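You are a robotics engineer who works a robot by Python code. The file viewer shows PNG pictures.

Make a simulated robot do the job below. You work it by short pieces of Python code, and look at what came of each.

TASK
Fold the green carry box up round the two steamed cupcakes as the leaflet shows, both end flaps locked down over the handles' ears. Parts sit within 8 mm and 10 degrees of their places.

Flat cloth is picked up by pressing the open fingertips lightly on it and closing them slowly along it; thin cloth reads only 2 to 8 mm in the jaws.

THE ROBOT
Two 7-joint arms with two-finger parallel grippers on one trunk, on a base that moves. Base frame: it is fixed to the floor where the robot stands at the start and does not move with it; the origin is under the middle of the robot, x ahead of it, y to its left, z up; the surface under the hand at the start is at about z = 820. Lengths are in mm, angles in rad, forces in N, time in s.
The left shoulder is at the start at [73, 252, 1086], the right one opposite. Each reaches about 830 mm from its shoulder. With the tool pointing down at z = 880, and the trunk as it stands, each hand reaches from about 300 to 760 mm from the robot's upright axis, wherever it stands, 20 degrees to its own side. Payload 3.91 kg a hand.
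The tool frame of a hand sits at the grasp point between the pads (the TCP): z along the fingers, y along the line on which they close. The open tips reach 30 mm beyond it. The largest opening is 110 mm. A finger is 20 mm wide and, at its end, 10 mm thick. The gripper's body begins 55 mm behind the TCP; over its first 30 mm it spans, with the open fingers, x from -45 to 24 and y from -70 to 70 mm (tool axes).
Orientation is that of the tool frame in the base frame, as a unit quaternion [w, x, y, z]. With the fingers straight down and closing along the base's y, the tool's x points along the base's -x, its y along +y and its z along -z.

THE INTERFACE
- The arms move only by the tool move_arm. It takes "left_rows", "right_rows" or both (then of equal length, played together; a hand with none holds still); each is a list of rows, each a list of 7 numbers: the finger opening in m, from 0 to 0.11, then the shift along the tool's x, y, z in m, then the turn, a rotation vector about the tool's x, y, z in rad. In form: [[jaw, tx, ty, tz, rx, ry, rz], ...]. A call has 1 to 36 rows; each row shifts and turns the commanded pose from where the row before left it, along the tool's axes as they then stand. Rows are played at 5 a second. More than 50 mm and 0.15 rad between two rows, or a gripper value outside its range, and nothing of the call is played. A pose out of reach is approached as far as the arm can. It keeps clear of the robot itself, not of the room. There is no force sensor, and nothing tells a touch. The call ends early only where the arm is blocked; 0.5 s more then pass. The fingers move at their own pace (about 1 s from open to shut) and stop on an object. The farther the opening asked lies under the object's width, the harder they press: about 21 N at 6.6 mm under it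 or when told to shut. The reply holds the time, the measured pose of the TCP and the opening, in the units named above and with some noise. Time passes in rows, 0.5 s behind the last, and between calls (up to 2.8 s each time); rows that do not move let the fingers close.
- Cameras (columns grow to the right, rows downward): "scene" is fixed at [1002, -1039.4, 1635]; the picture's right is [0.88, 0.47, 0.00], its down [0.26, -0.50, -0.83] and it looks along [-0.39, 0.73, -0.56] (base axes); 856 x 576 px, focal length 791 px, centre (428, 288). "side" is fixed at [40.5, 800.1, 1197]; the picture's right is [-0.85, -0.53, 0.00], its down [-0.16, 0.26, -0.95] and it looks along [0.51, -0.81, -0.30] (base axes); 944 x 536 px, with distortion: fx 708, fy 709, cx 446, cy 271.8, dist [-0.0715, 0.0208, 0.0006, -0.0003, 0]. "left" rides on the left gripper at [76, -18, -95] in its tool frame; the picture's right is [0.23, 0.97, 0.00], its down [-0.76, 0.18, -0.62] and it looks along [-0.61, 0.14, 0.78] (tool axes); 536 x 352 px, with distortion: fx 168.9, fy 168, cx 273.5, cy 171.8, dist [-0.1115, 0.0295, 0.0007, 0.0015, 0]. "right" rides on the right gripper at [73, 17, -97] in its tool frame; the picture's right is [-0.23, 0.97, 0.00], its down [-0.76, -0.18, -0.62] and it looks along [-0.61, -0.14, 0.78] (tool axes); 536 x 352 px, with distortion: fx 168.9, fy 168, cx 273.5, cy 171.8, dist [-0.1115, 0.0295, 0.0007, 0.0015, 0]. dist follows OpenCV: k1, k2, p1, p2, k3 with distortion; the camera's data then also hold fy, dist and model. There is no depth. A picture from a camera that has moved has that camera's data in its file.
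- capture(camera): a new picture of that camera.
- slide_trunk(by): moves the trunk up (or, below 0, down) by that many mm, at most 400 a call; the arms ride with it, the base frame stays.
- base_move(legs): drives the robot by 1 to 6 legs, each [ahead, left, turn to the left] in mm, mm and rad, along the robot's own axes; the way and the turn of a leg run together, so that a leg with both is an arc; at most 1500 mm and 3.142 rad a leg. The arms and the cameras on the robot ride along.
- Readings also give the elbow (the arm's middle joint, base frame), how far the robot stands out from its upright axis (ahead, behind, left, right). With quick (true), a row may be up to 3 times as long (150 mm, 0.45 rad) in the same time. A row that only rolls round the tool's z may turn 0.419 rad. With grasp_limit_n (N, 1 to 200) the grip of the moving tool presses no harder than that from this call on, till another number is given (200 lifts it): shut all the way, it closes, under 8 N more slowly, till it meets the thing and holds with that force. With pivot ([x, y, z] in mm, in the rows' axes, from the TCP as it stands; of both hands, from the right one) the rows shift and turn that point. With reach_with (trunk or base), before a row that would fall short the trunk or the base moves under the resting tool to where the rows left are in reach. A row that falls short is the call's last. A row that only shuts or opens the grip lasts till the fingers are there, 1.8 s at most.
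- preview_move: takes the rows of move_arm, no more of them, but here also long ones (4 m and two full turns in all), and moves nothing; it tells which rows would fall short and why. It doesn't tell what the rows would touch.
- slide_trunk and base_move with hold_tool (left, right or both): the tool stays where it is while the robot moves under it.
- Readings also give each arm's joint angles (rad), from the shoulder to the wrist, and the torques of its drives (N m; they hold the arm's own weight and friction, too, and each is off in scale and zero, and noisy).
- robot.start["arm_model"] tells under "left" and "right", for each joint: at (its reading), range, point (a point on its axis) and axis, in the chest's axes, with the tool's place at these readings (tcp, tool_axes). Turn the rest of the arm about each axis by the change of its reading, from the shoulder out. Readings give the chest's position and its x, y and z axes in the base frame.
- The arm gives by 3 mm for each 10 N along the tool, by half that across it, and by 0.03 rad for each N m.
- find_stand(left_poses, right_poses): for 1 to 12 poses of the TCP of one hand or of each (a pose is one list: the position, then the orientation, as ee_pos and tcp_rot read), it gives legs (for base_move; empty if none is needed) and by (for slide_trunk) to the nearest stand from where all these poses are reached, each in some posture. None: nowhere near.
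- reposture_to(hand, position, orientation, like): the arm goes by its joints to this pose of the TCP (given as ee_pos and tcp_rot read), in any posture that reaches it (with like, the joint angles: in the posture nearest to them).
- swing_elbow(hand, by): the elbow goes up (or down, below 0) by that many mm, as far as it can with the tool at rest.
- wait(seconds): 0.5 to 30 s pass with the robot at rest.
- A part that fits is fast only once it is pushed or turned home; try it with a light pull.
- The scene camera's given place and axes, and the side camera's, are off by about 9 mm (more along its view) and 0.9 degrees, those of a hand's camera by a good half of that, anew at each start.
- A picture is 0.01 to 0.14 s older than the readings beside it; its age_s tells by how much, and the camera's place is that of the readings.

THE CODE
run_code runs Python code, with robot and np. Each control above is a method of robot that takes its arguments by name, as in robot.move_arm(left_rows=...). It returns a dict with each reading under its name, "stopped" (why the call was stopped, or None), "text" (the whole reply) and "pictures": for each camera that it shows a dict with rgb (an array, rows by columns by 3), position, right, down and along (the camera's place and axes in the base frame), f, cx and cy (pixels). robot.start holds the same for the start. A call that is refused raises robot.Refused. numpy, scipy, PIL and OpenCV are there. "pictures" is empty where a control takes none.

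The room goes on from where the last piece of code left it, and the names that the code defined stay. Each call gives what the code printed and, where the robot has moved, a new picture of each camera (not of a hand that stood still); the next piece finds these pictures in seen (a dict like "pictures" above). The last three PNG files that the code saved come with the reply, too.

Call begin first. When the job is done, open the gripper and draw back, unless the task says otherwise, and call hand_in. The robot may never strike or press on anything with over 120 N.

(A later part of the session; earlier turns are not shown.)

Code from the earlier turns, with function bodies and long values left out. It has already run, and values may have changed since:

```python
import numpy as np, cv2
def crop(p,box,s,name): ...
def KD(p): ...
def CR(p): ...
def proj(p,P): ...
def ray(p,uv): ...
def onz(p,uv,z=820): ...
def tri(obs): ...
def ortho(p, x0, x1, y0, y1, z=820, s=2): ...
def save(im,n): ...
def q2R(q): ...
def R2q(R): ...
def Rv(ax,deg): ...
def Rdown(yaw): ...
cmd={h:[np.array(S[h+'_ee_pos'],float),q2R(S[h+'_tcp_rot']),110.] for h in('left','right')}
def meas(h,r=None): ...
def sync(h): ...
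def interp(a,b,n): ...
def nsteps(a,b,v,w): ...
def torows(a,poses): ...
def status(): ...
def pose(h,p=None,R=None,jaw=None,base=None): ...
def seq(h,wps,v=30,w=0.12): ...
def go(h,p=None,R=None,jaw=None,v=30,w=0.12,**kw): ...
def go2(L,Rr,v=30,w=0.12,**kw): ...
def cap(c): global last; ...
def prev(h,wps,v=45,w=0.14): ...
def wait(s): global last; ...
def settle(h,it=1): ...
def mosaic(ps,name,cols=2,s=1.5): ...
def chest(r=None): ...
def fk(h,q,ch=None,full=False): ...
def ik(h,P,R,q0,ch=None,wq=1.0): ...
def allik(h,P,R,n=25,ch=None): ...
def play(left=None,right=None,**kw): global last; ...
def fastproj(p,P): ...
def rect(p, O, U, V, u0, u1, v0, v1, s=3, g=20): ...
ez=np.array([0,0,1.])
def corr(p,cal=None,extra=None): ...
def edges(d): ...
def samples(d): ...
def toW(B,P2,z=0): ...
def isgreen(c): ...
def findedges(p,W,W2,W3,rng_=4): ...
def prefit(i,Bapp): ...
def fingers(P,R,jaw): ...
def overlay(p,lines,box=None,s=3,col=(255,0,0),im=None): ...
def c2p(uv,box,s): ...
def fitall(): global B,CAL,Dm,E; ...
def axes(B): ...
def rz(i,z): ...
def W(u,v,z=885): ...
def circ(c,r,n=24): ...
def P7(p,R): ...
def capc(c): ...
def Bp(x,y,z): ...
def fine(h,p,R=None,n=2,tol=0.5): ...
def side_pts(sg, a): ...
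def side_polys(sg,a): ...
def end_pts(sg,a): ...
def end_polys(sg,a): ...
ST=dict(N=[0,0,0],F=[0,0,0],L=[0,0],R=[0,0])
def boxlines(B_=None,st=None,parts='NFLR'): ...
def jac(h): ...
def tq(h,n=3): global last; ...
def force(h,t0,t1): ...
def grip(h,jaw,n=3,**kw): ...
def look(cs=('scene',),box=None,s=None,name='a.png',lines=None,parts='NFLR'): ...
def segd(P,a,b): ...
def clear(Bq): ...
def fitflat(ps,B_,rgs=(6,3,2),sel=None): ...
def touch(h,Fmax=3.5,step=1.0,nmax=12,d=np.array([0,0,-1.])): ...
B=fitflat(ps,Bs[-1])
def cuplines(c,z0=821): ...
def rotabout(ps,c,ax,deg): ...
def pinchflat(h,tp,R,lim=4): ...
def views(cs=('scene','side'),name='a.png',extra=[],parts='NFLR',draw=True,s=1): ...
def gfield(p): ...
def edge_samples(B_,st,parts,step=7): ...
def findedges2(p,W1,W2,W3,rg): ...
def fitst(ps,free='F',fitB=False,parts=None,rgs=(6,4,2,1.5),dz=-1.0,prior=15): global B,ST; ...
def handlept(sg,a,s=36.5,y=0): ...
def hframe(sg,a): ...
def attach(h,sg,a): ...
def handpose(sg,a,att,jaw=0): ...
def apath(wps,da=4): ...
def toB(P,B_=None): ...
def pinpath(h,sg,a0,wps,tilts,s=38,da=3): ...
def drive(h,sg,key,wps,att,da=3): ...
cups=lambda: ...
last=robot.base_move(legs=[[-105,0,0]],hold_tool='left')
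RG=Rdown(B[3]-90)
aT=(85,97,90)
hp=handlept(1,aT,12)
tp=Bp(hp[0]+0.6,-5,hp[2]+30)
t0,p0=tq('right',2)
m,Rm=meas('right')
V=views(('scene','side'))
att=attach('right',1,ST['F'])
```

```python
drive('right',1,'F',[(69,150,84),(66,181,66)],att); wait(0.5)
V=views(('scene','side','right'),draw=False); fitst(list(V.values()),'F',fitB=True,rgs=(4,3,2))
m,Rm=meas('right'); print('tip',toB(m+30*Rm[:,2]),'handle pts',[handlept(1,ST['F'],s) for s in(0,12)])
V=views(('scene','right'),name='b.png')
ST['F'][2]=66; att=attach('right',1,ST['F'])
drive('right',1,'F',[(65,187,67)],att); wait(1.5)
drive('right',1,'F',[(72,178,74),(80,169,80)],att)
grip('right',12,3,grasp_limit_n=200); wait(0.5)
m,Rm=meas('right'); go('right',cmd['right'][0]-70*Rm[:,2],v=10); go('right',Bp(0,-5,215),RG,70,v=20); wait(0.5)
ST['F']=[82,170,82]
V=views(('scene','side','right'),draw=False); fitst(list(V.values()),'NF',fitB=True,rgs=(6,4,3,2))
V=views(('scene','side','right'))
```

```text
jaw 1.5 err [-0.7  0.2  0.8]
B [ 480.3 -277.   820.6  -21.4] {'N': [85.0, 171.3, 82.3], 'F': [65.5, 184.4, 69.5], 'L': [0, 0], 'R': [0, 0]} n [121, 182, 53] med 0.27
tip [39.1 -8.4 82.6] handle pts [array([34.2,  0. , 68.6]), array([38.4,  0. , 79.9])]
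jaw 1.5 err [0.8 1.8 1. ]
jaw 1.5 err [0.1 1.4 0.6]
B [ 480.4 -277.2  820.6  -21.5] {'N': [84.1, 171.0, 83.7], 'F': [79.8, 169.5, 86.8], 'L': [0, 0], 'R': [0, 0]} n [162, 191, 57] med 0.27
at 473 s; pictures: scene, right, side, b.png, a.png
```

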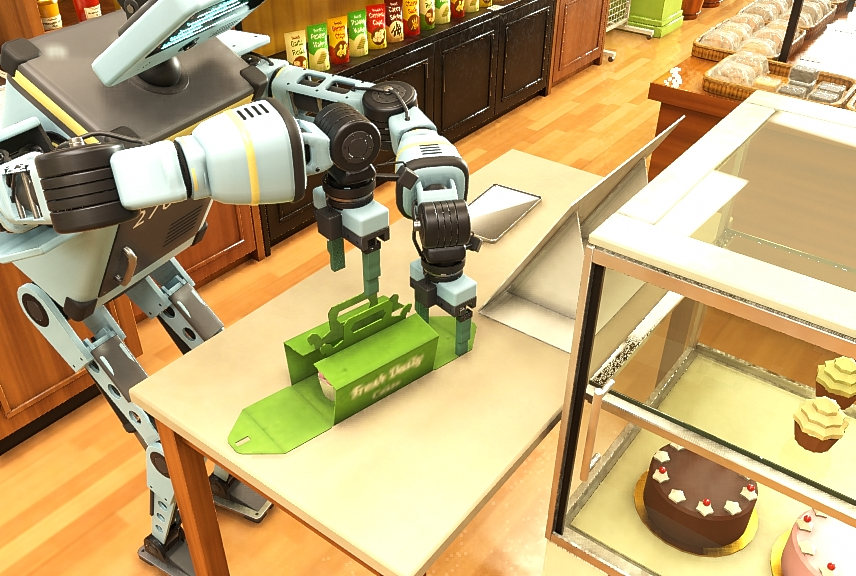

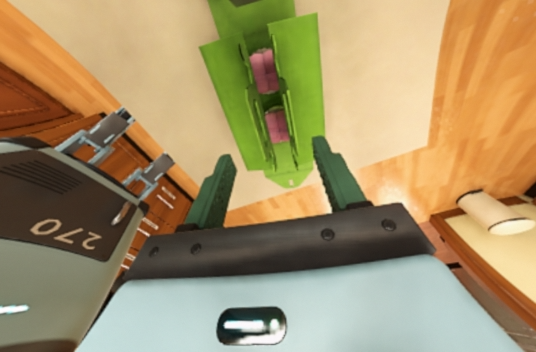

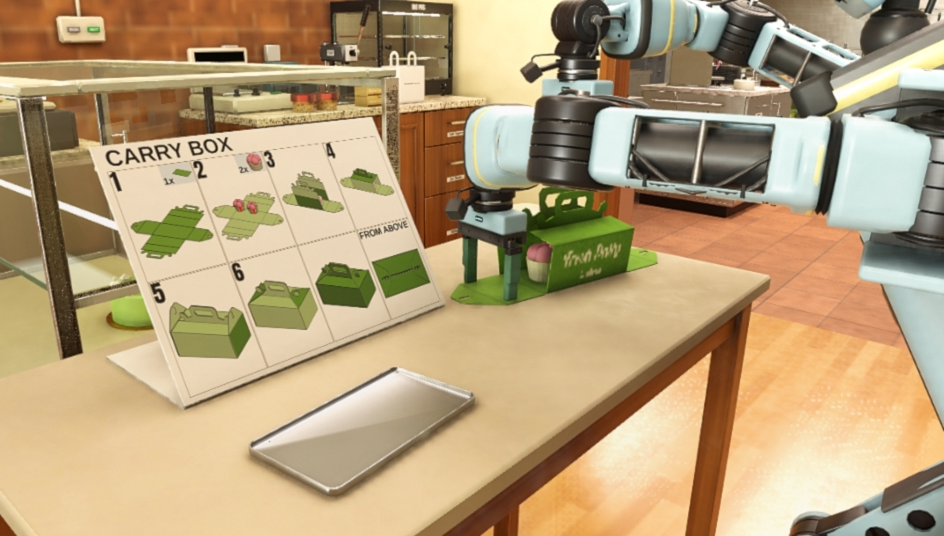

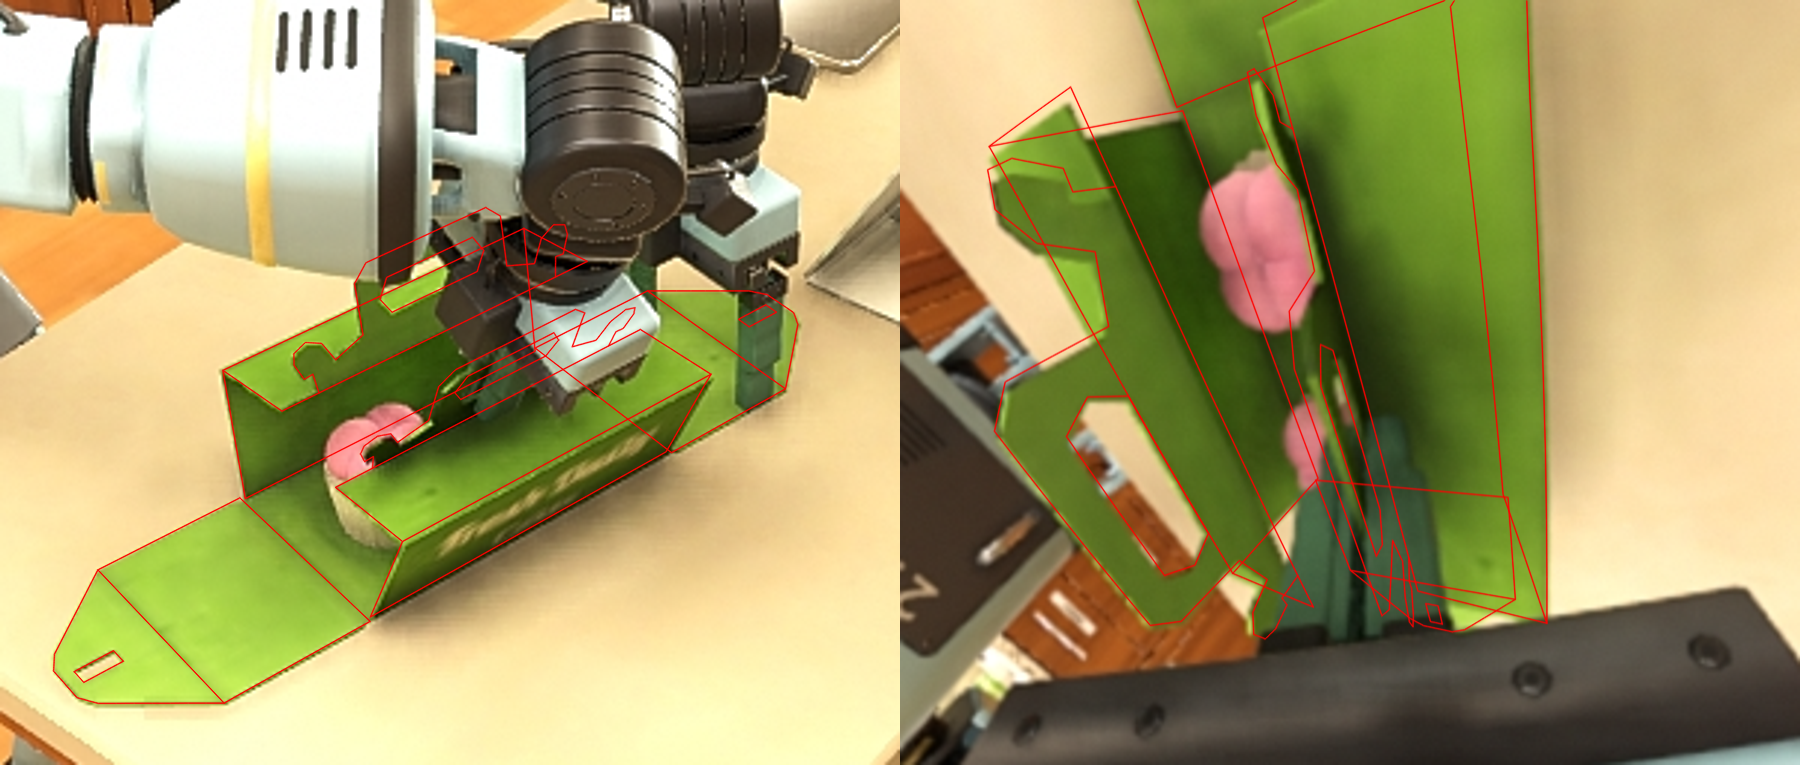

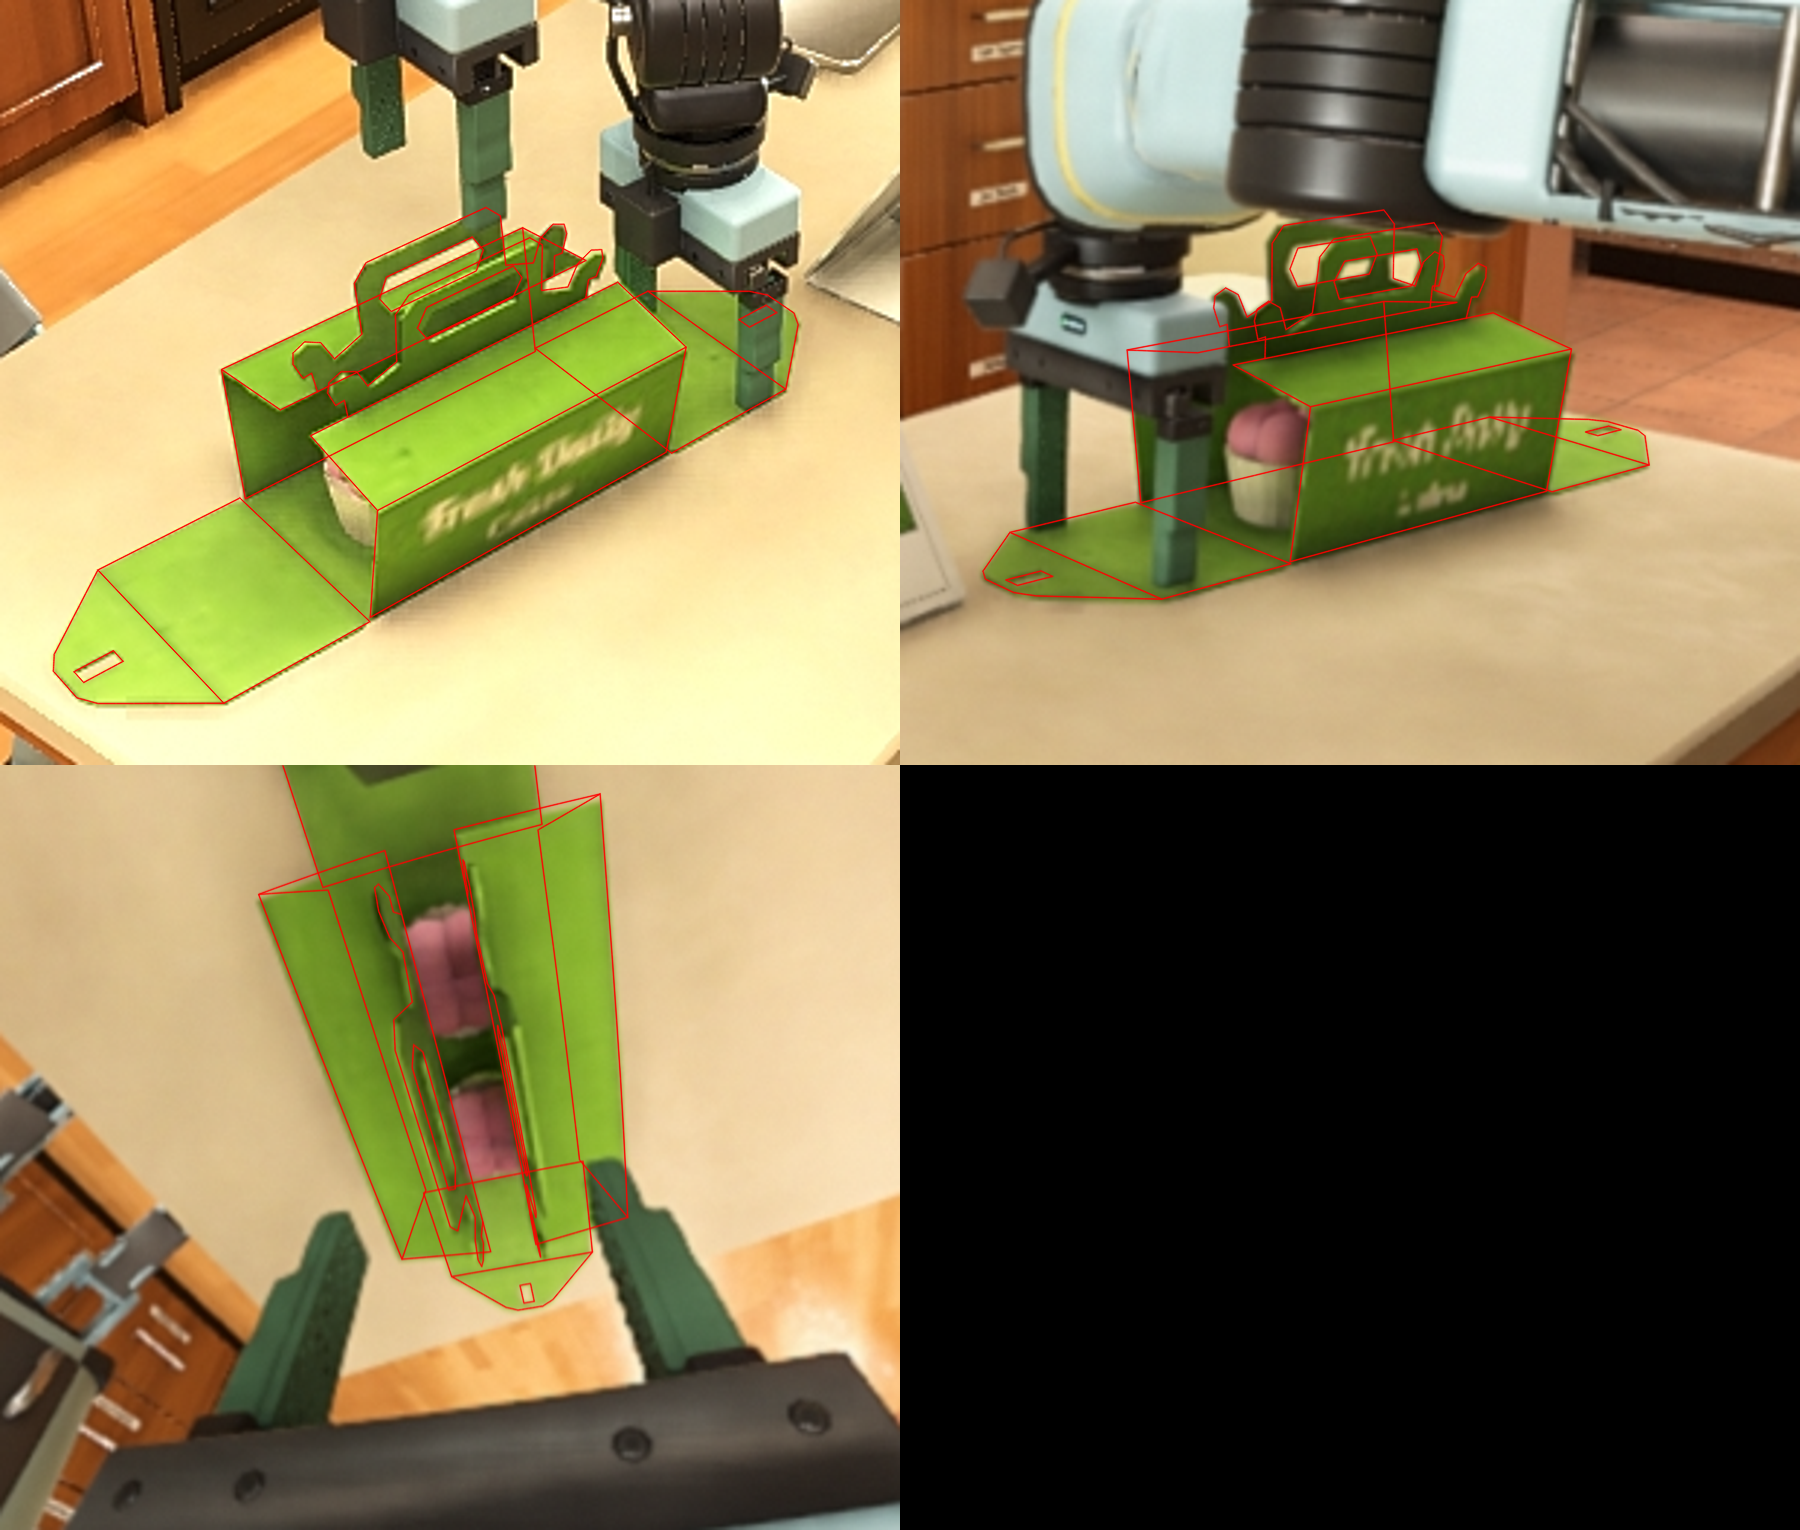

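```python
ex,ey=axes(B); RG=Rdown(B[3]-90)
print(handlept(-1,ST['N'],0),handlept(1,ST['F'],0))
tp=Bp(0,0,104+30); go('right',Bp(2,0,190),RG,64); go('right',tp,v=10); print(fine('right',tp,RG,n=3))
for j in(44,32,22,12): grip('right',j,2,grasp_limit_n=20)
grip('right',0,3); print(last['right_opening'])
ST['N']=[90,170,90];ST['F']=[90,170,90]
V=views(('scene','side','right'),draw=False); fitst(list(V.values()),'NF',fitB=True,rgs=(4,3,2))
print(handlept(-1,ST['N'],0),handlept(1,ST['F'],0),toB(meas('right')[0]))
V=views(('scene','side','right'))
```

```text
[-9.8  0.  88.1] [16.   0.  88.7]
[0.6 1.5 0.4]
3.7
B [ 480.5 -277.1  820.6  -21.4] {'N': [93.3, 174.6, 88.4], 'F': [89.3, 174.5, 89.8], 'L': [0, 0], 'R': [0, 0]} n [148, 201, 27] med 0.24
[ 3.4  0.  85. ] [ 2.2  0.  85.3] [ -0.3   1.6 134.6]
at 483 s; pictures: scene, right, side, a.png
```

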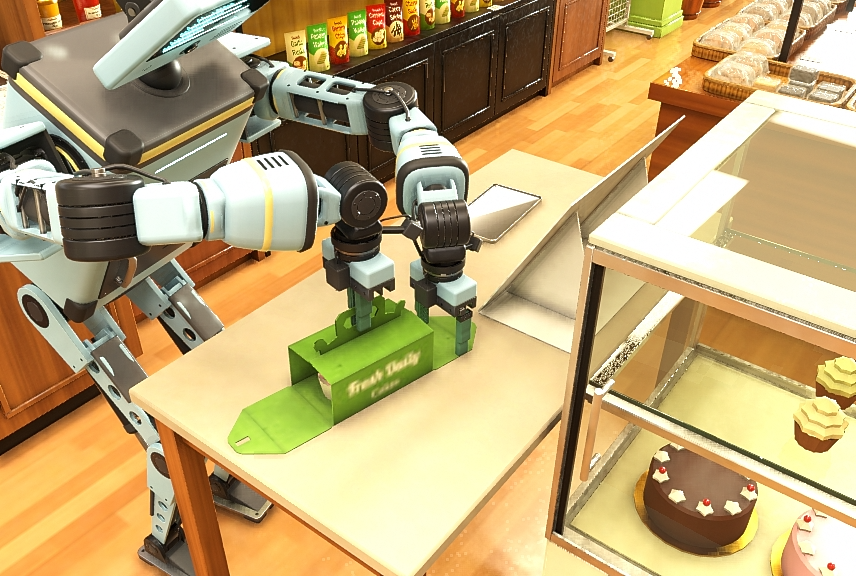

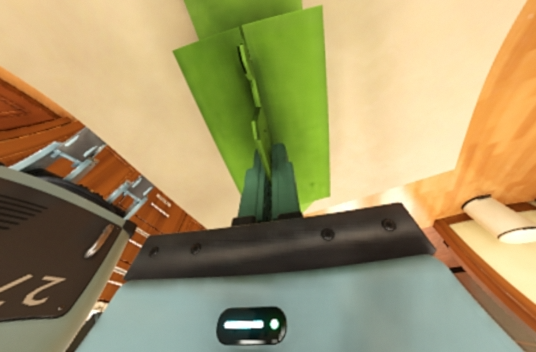

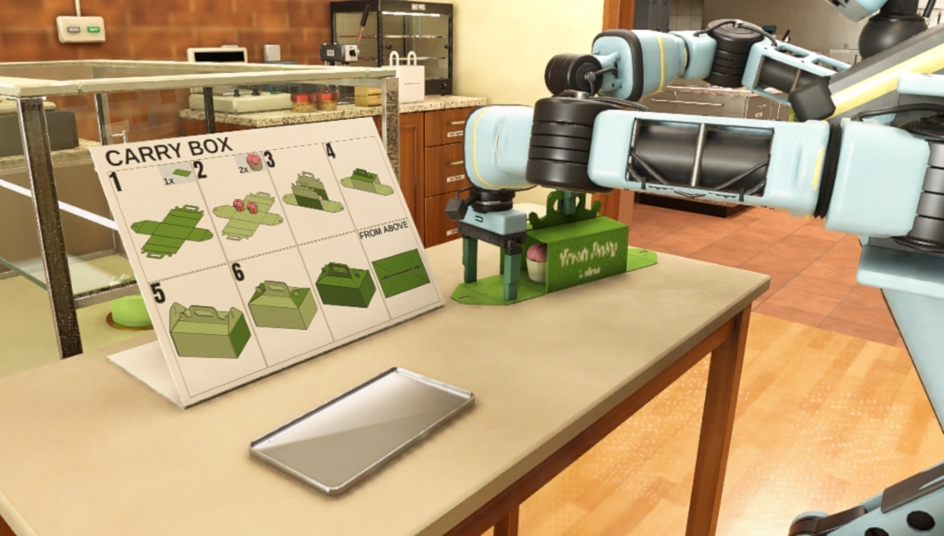

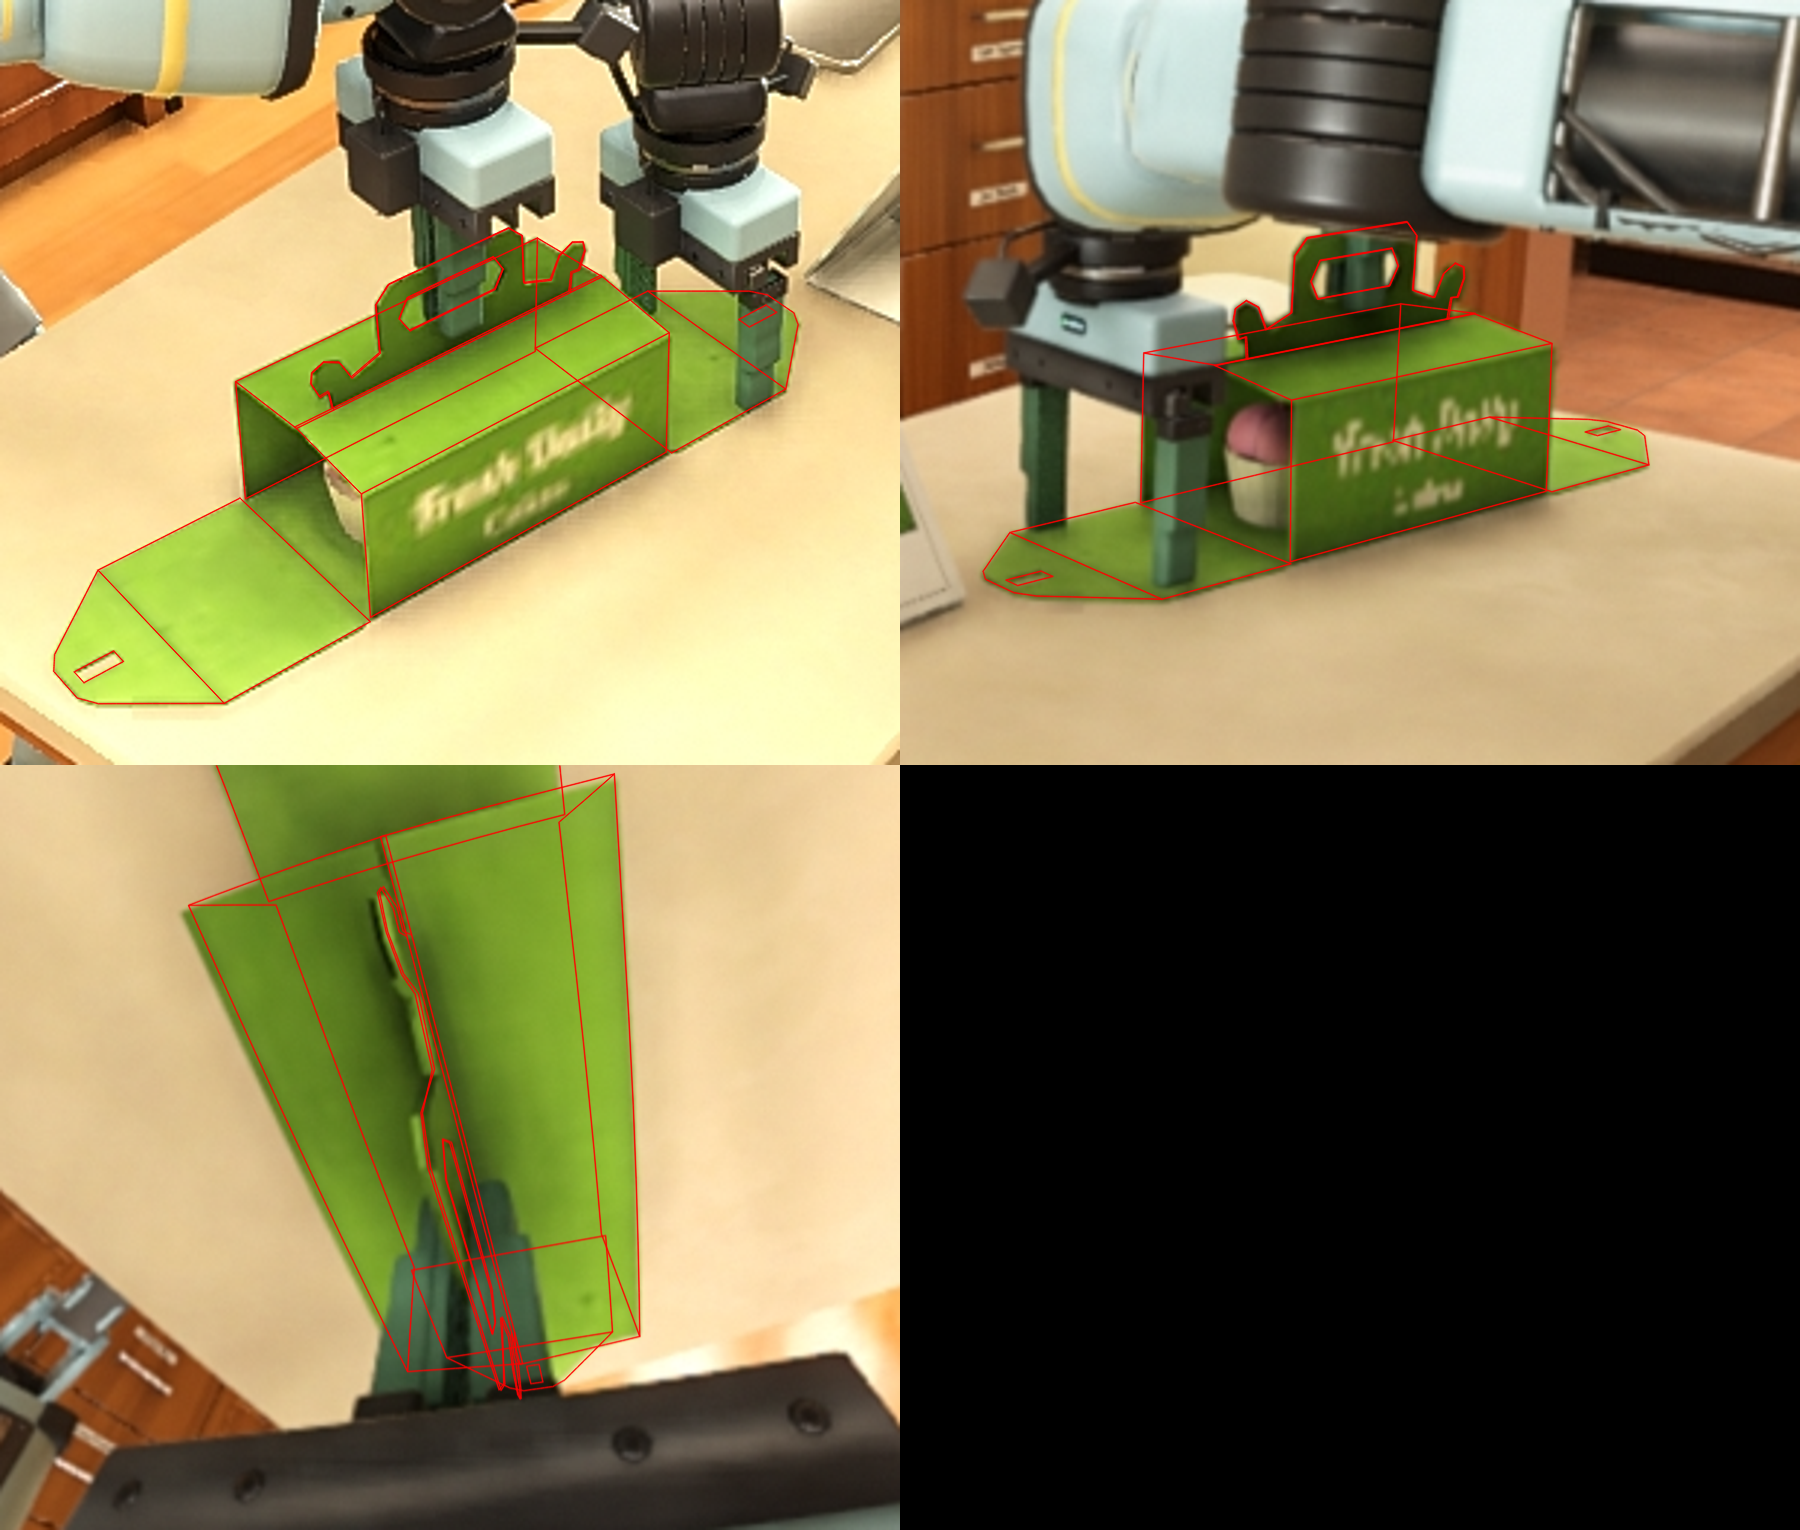

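```python
zH=meas('right')[0][2]-85.2   # TCP height minus hinge height
c0=cmd['right'][0].copy()
go('right',c0+[0,0,-10],v=2); wait(1.5); print('hinge',meas('right')[0][2]-zH)
go('right',c0+[0,0,-2],v=2); wait(0.5); print('hinge',meas('right')[0][2]-zH)
go('left',cmd['left'][0]+[0,0,20],v=5); sync('left')
go('left',Bp(-20,200,80),v=15); go('left',[400,40,960],v=25)
go('left',None,Rdown(170)); go('left',None,Rdown(87),0,grasp_limit_n=200)
BW=np.array([440,-272,820.6,-3.])
def Rend(sg,tau,B_=None):
    B_=B if B_ is None else B_; ex_,ey_=axes(B_); t=np.radians(tau)
    z=-sg*ey_*np.sin(t)-ez*np.cos(t); x=-sg*ey_*np.cos(t)+ez*np.sin(t); return np.c_[x,np.cross(z,x),z]
def endpose(sg,u,z,tau,edge=10,jaw=0,B_=None,x=0):
    # puts the tip's upper (edge=10) or lower (edge=-10) edge at (u,z)
    B_=B if B_ is None else B_; R=Rend(sg,tau,B_)
    return [toW(B_,[[x,sg*u,z]])[0]-R@np.array([edge,0,30.]),R,jaw]
wp=[endpose(1,270,70,55,B_=BW),endpose(1,200,22,55,B_=BW),endpose(1,170,70,62,B_=BW),endpose(1,96,100,70,B_=BW)]
print(robot.preview_move(left_rows=torows(cmd['left'],wp))['text'])
status()
```

```text
hinge 75.29999999999995
hinge 81.39999999999998
every row is in reach
left pos [401.4  39.5 959.9] err [ 1.4 -0.5 -0.1] rot err [-0.1 -0.1 -0.2] jaw 0.0 q [2.26, 0.82, -1.57, 1.93, -1.44, 1.64, -0.5] elbow [241.4, 302.6, 1124.2]
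right pos [ 482.  -275.7  952.4] err [ 1.1  1.6 -0.2] rot err [-0.  -0.   0.1] jaw 3.7 q [2.43, 0.38, -1.89, 1.48, -1.25, 1.41, -0.18] elbow [300.2, -519.6, 1184.0]
t 497.8 trunk [-346.0, 168.0] base [-76.6, -168.4, -0.001]
at 498 s; pictures: scene, left, side
```

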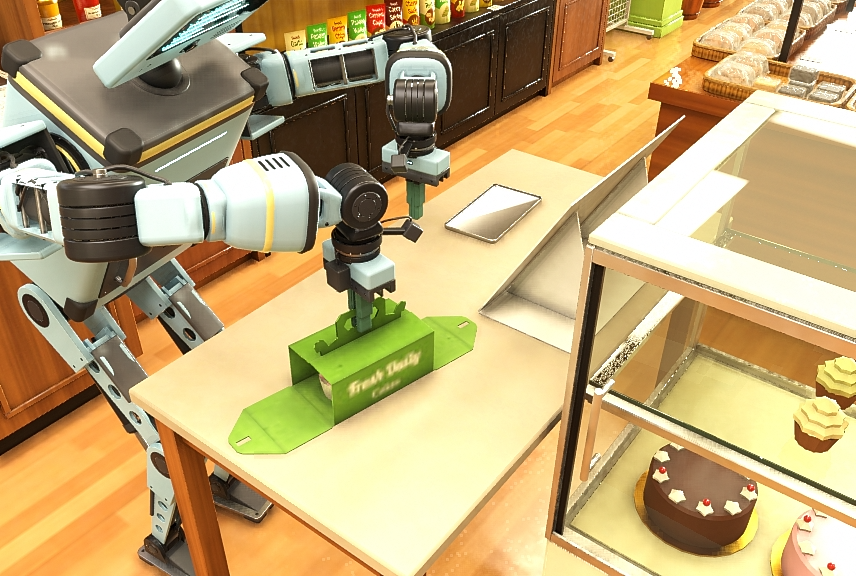

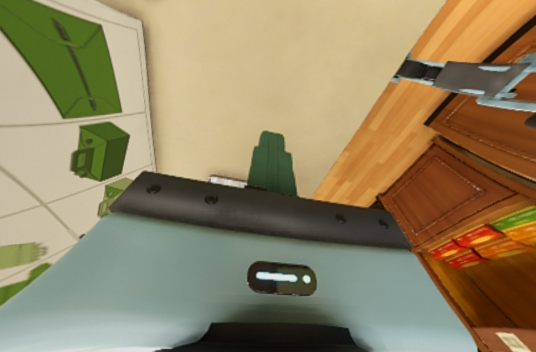

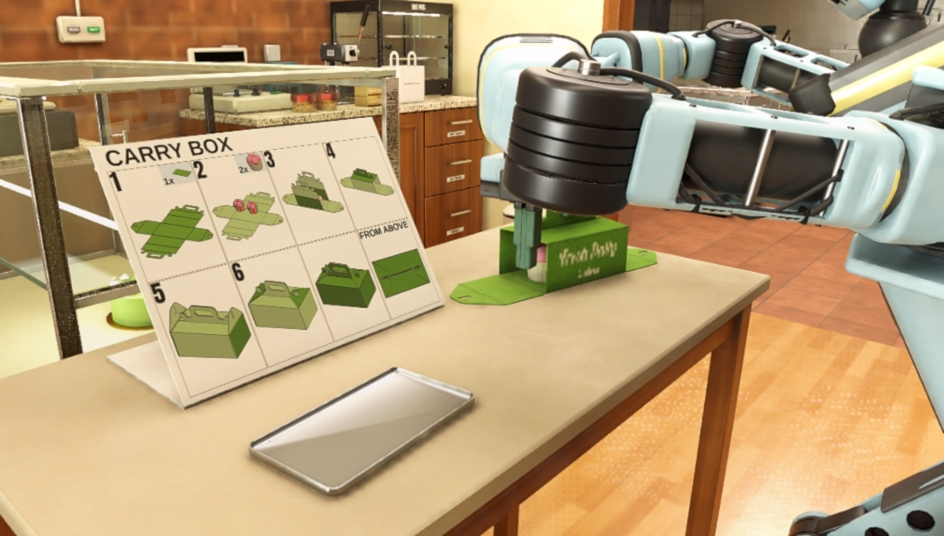

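```python
t0,_=tq('right',2)
cH=cmd['right'][0].copy(); RH0=cmd['right'][1].copy()
go('right',cH+[0,0,22],v=2); t1,_=tq('right',2); print(force('right',t0,t1),last['right_opening'])
ST['N']=[90,175,90];ST['F']=[90,175,90]
Bl=B+[0,0,18,0]
ims=[overlay(capc('scene'),boxlines(Bl),(200,250,500,480),3),overlay(capc('side'),boxlines(Bl),(420,130,720,360),3)]
save(np.hstack(ims),'a.png')
```

```text
[-0.4  0.1 -1.7] 3.7
at 503 s; pictures: scene, right, side, a.png
```

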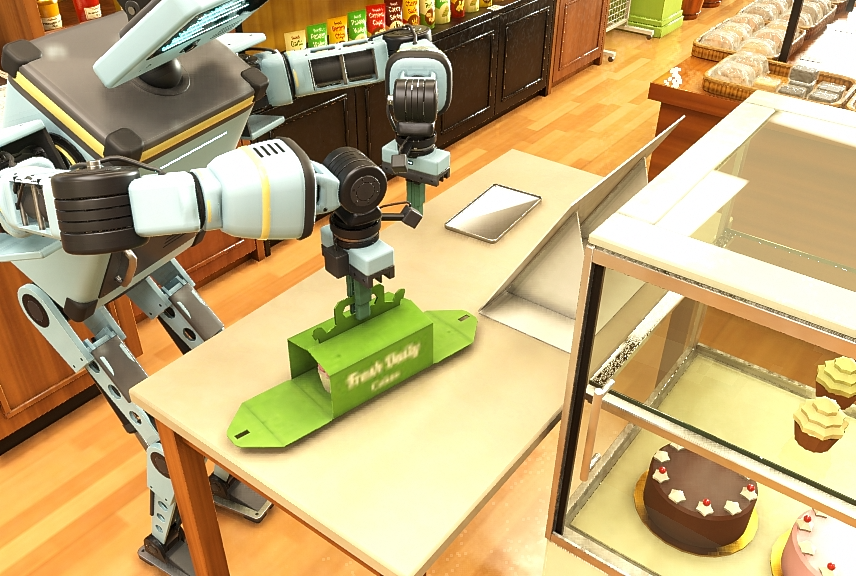

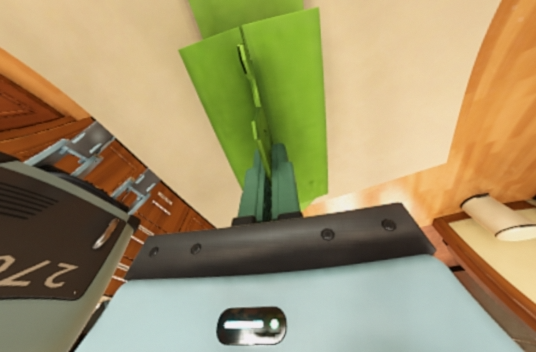

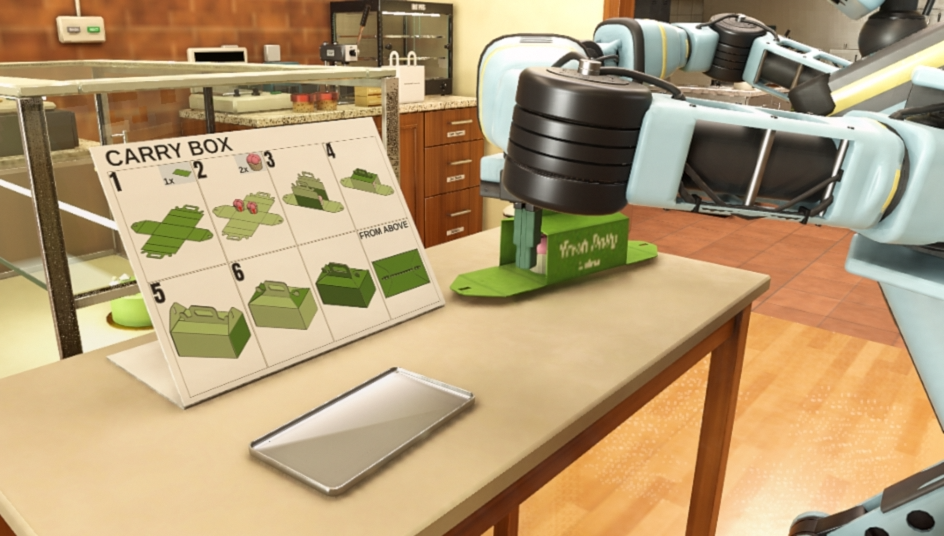

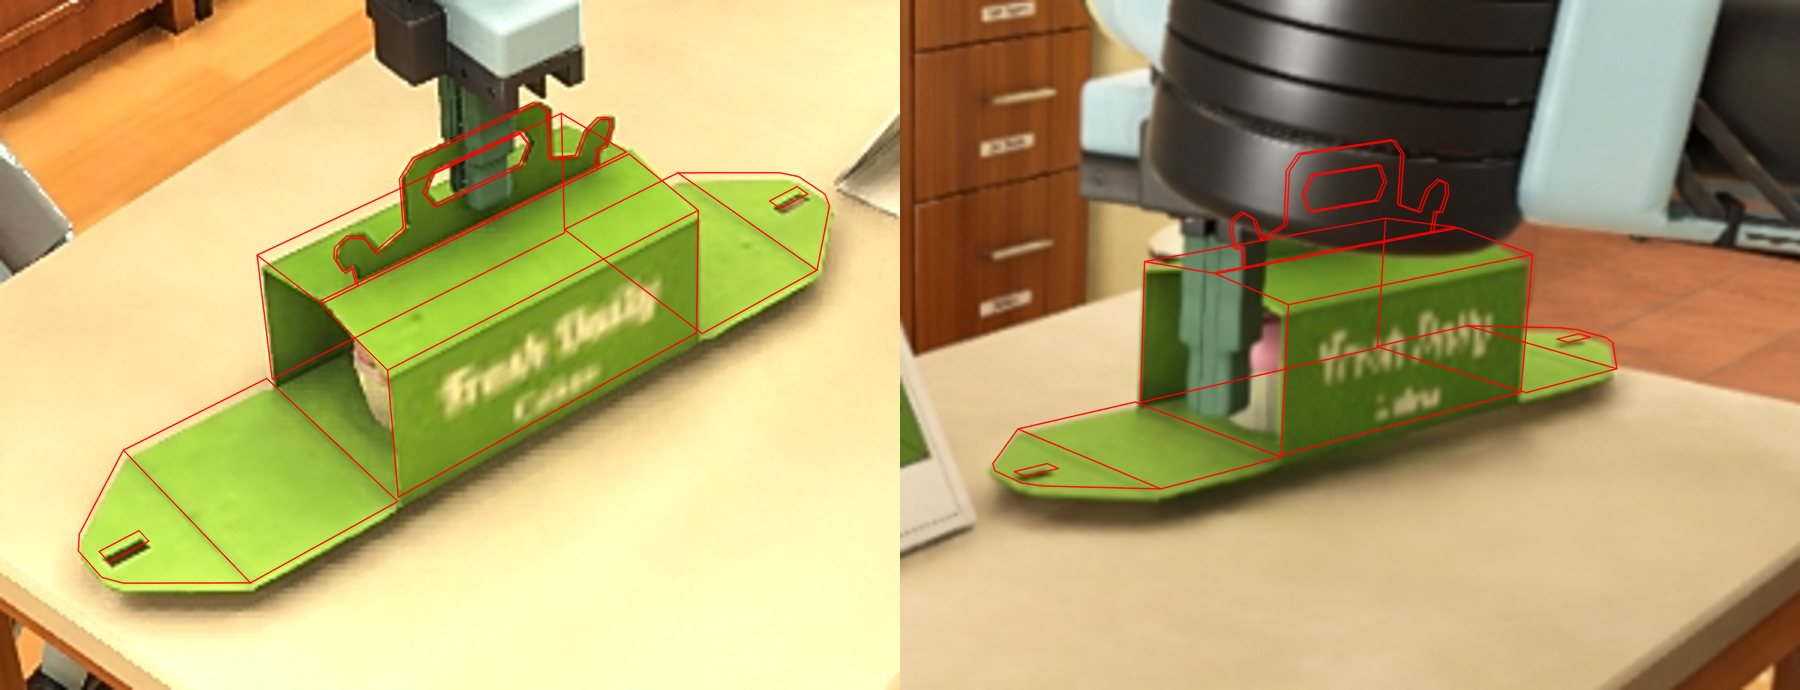

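```python
def carry(h,B_from,B_to,dz,n):
    c=[cmd[h][0].copy(),cmd[h][1].copy()]; out=[]
    for k in range(1,n+1):
        t=(1-np.cos(np.pi*k/n))/2; b=B_from+(B_to-B_from)*t; Rz=Rv([0,0,1],b[3]-B_from[3])
        out.append([b[:3]+Rz@(c[0]-B_from[:3])+[0,0,dz*t],Rz@c[1],cmd[h][2]])
    return play(**{h:out})
carry('right',B,BW,33,18); B=BW.copy(); ex,ey=axes(B); wait(0.5)
cH=cmd['right'][0]-[0,0,55]
e=endpose(1,290,90,55); go('left',e[0],e[1],v=20,w=0.1)
e=endpose(1,255,24,55); go('left',e[0],e[1],v=10); print(fine('left',e[0],e[1]))
Bl=B+[0,0,46,0]; L=boxlines(Bl)
ims=[overlay(capc('scene'),L,(200,230,500,460),3),overlay(capc('side'),L,(420,130,720,360),3),overlay(capc('left'),L,(120,0,420,230),3)]
save(np.vstack([np.hstack(ims[:2]),np.hstack([ims[2],ims[2]*0])]),'a.png'); status()
```

```text
[ 0.9 -1.2 -0. ]
left pos [455.8  11.7 853.6] err [ 0.4 -0.4 -0.2] rot err [0.2 0.1 0.1] jaw 0.0 q [1.69, 0.92, -1.34, 1.58, -0.91, 1.03, -1.29] elbow [207.3, 327.3, 1002.9]
right pos [ 441.2 -272.1 1007.2] err [ 0.8 -0.  -0.4] rot err [ 0.1 -0.2  0.1] jaw 3.7 q [2.51, 0.44, -1.79, 1.62, -1.21, 1.51, -0.38] elbow [286.4, -539.5, 1205.3]
t 514.0 trunk [-352.0, 162.0] base [-76.6, -168.4, -0.001]
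at 514 s; pictures: scene, right, left, side, a.png
```

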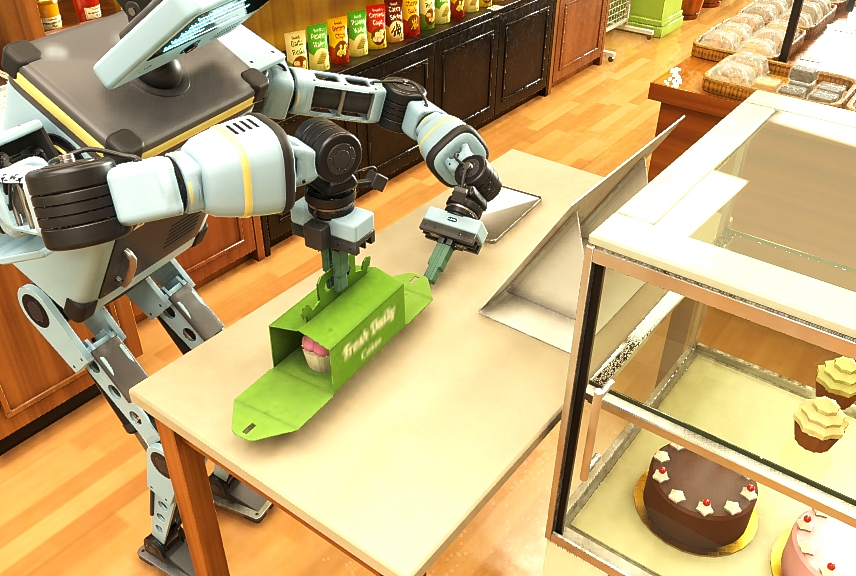

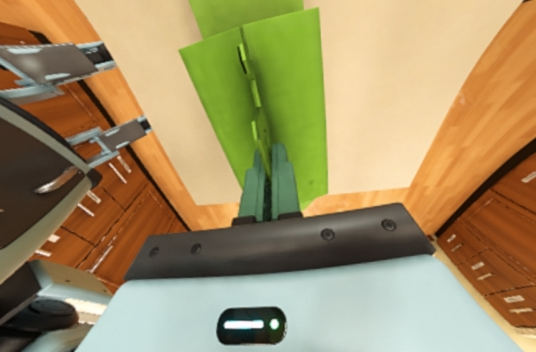

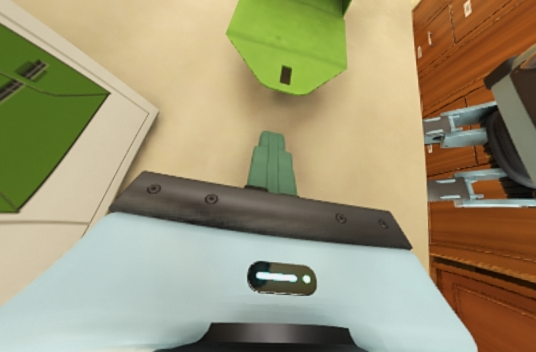

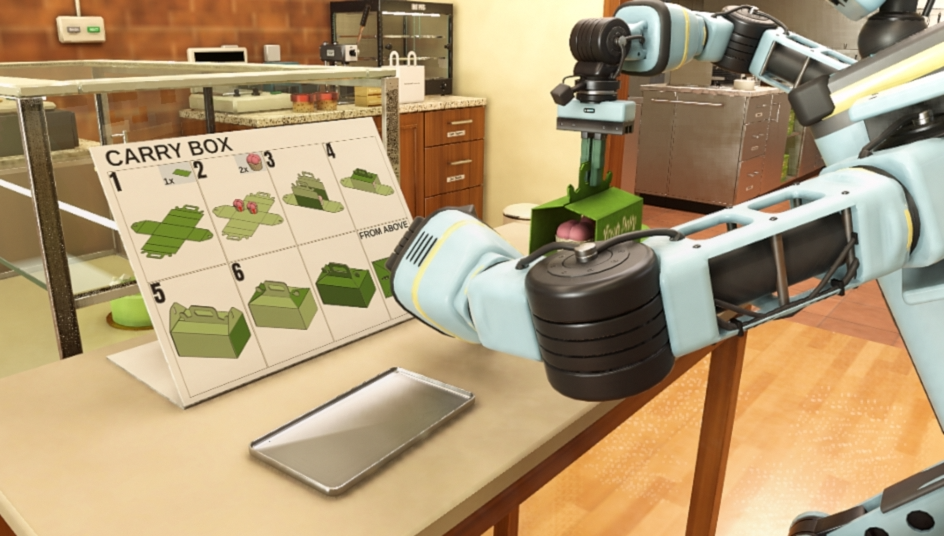

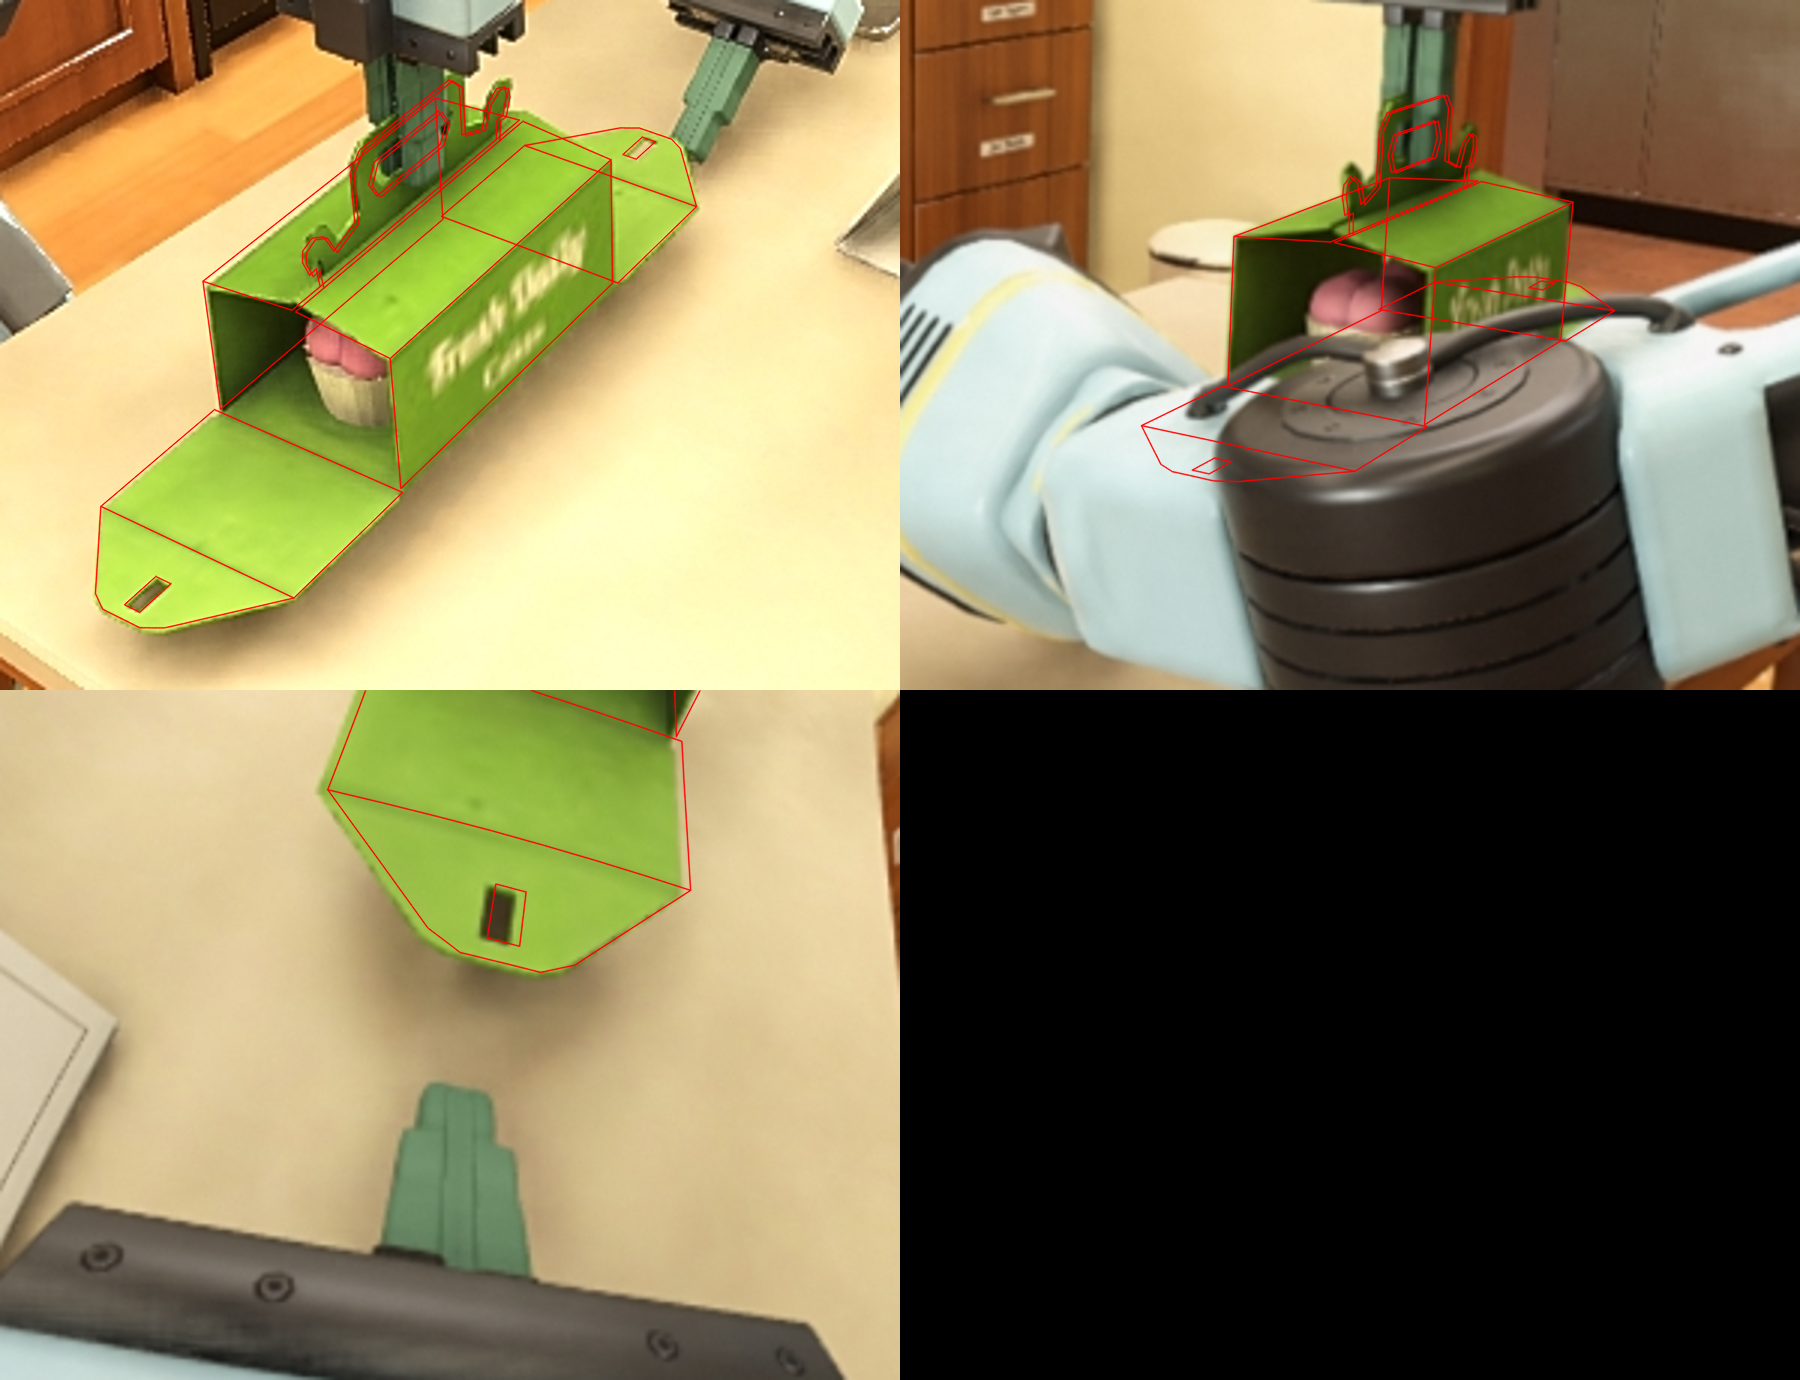

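```python
e=endpose(1,204,23,55); go('left',e[0],e[1],v=6)
go('right',cH+[0,0,12],v=4); go('right',cH+[0,0,-3],v=2); go('right',cH+[0,0,1.5],v=2); wait(0.5)
print('hinge',meas('right')[0][2]-zH)
ST['N']=[90,177,90];ST['F']=[90,177,90];ST['L']=[14,22]
V=views(('scene','left','right'),draw=False); fitst(list(V.values()),'L',fitB=True,rgs=(6,4,2)); ex,ey=axes(B)
print(toB(meas('right')[0]))
def arc(sg,th0,th1,r0,r1,t0,t1,n):
    out=[]
    for k in range(1,n+1):
        f=k/n; th=np.radians(th0+(th1-th0)*f); r=r0+(r1-r0)*f
        out.append(endpose(sg,97+r*np.cos(th),r*np.sin(th),t0+(t1-t0)*f))
    return out
play(left=arc(1,12,60,109,102,55,65,18)); wait(0.5)
ST['L']=[60,68]
V=views(('scene','left','right'),draw=False); fitst(list(V.values()),'L',fitB=True,rgs=(6,4,2)); ex,ey=axes(B)
V=views(('scene','side','left','right'))
```

```text
hinge 83.29999999999995
B [ 440.9 -272.6  820.6   -3.3] {'N': [90, 177, 90], 'F': [90, 177, 90], 'L': [14.2, 15.0], 'R': [0, 0]} n [144, 56, 25] med 0.28
[ -1.3   0.5 132.7]
B [ 441.2 -273.4  820.6   -3.5] {'N': [90, 177, 90], 'F': [90, 177, 90], 'L': [58.5, 68.4], 'R': [0, 0]} n [134, 82, 20] med 0.38
at 527 s; pictures: scene, right, left, side, a.png
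```

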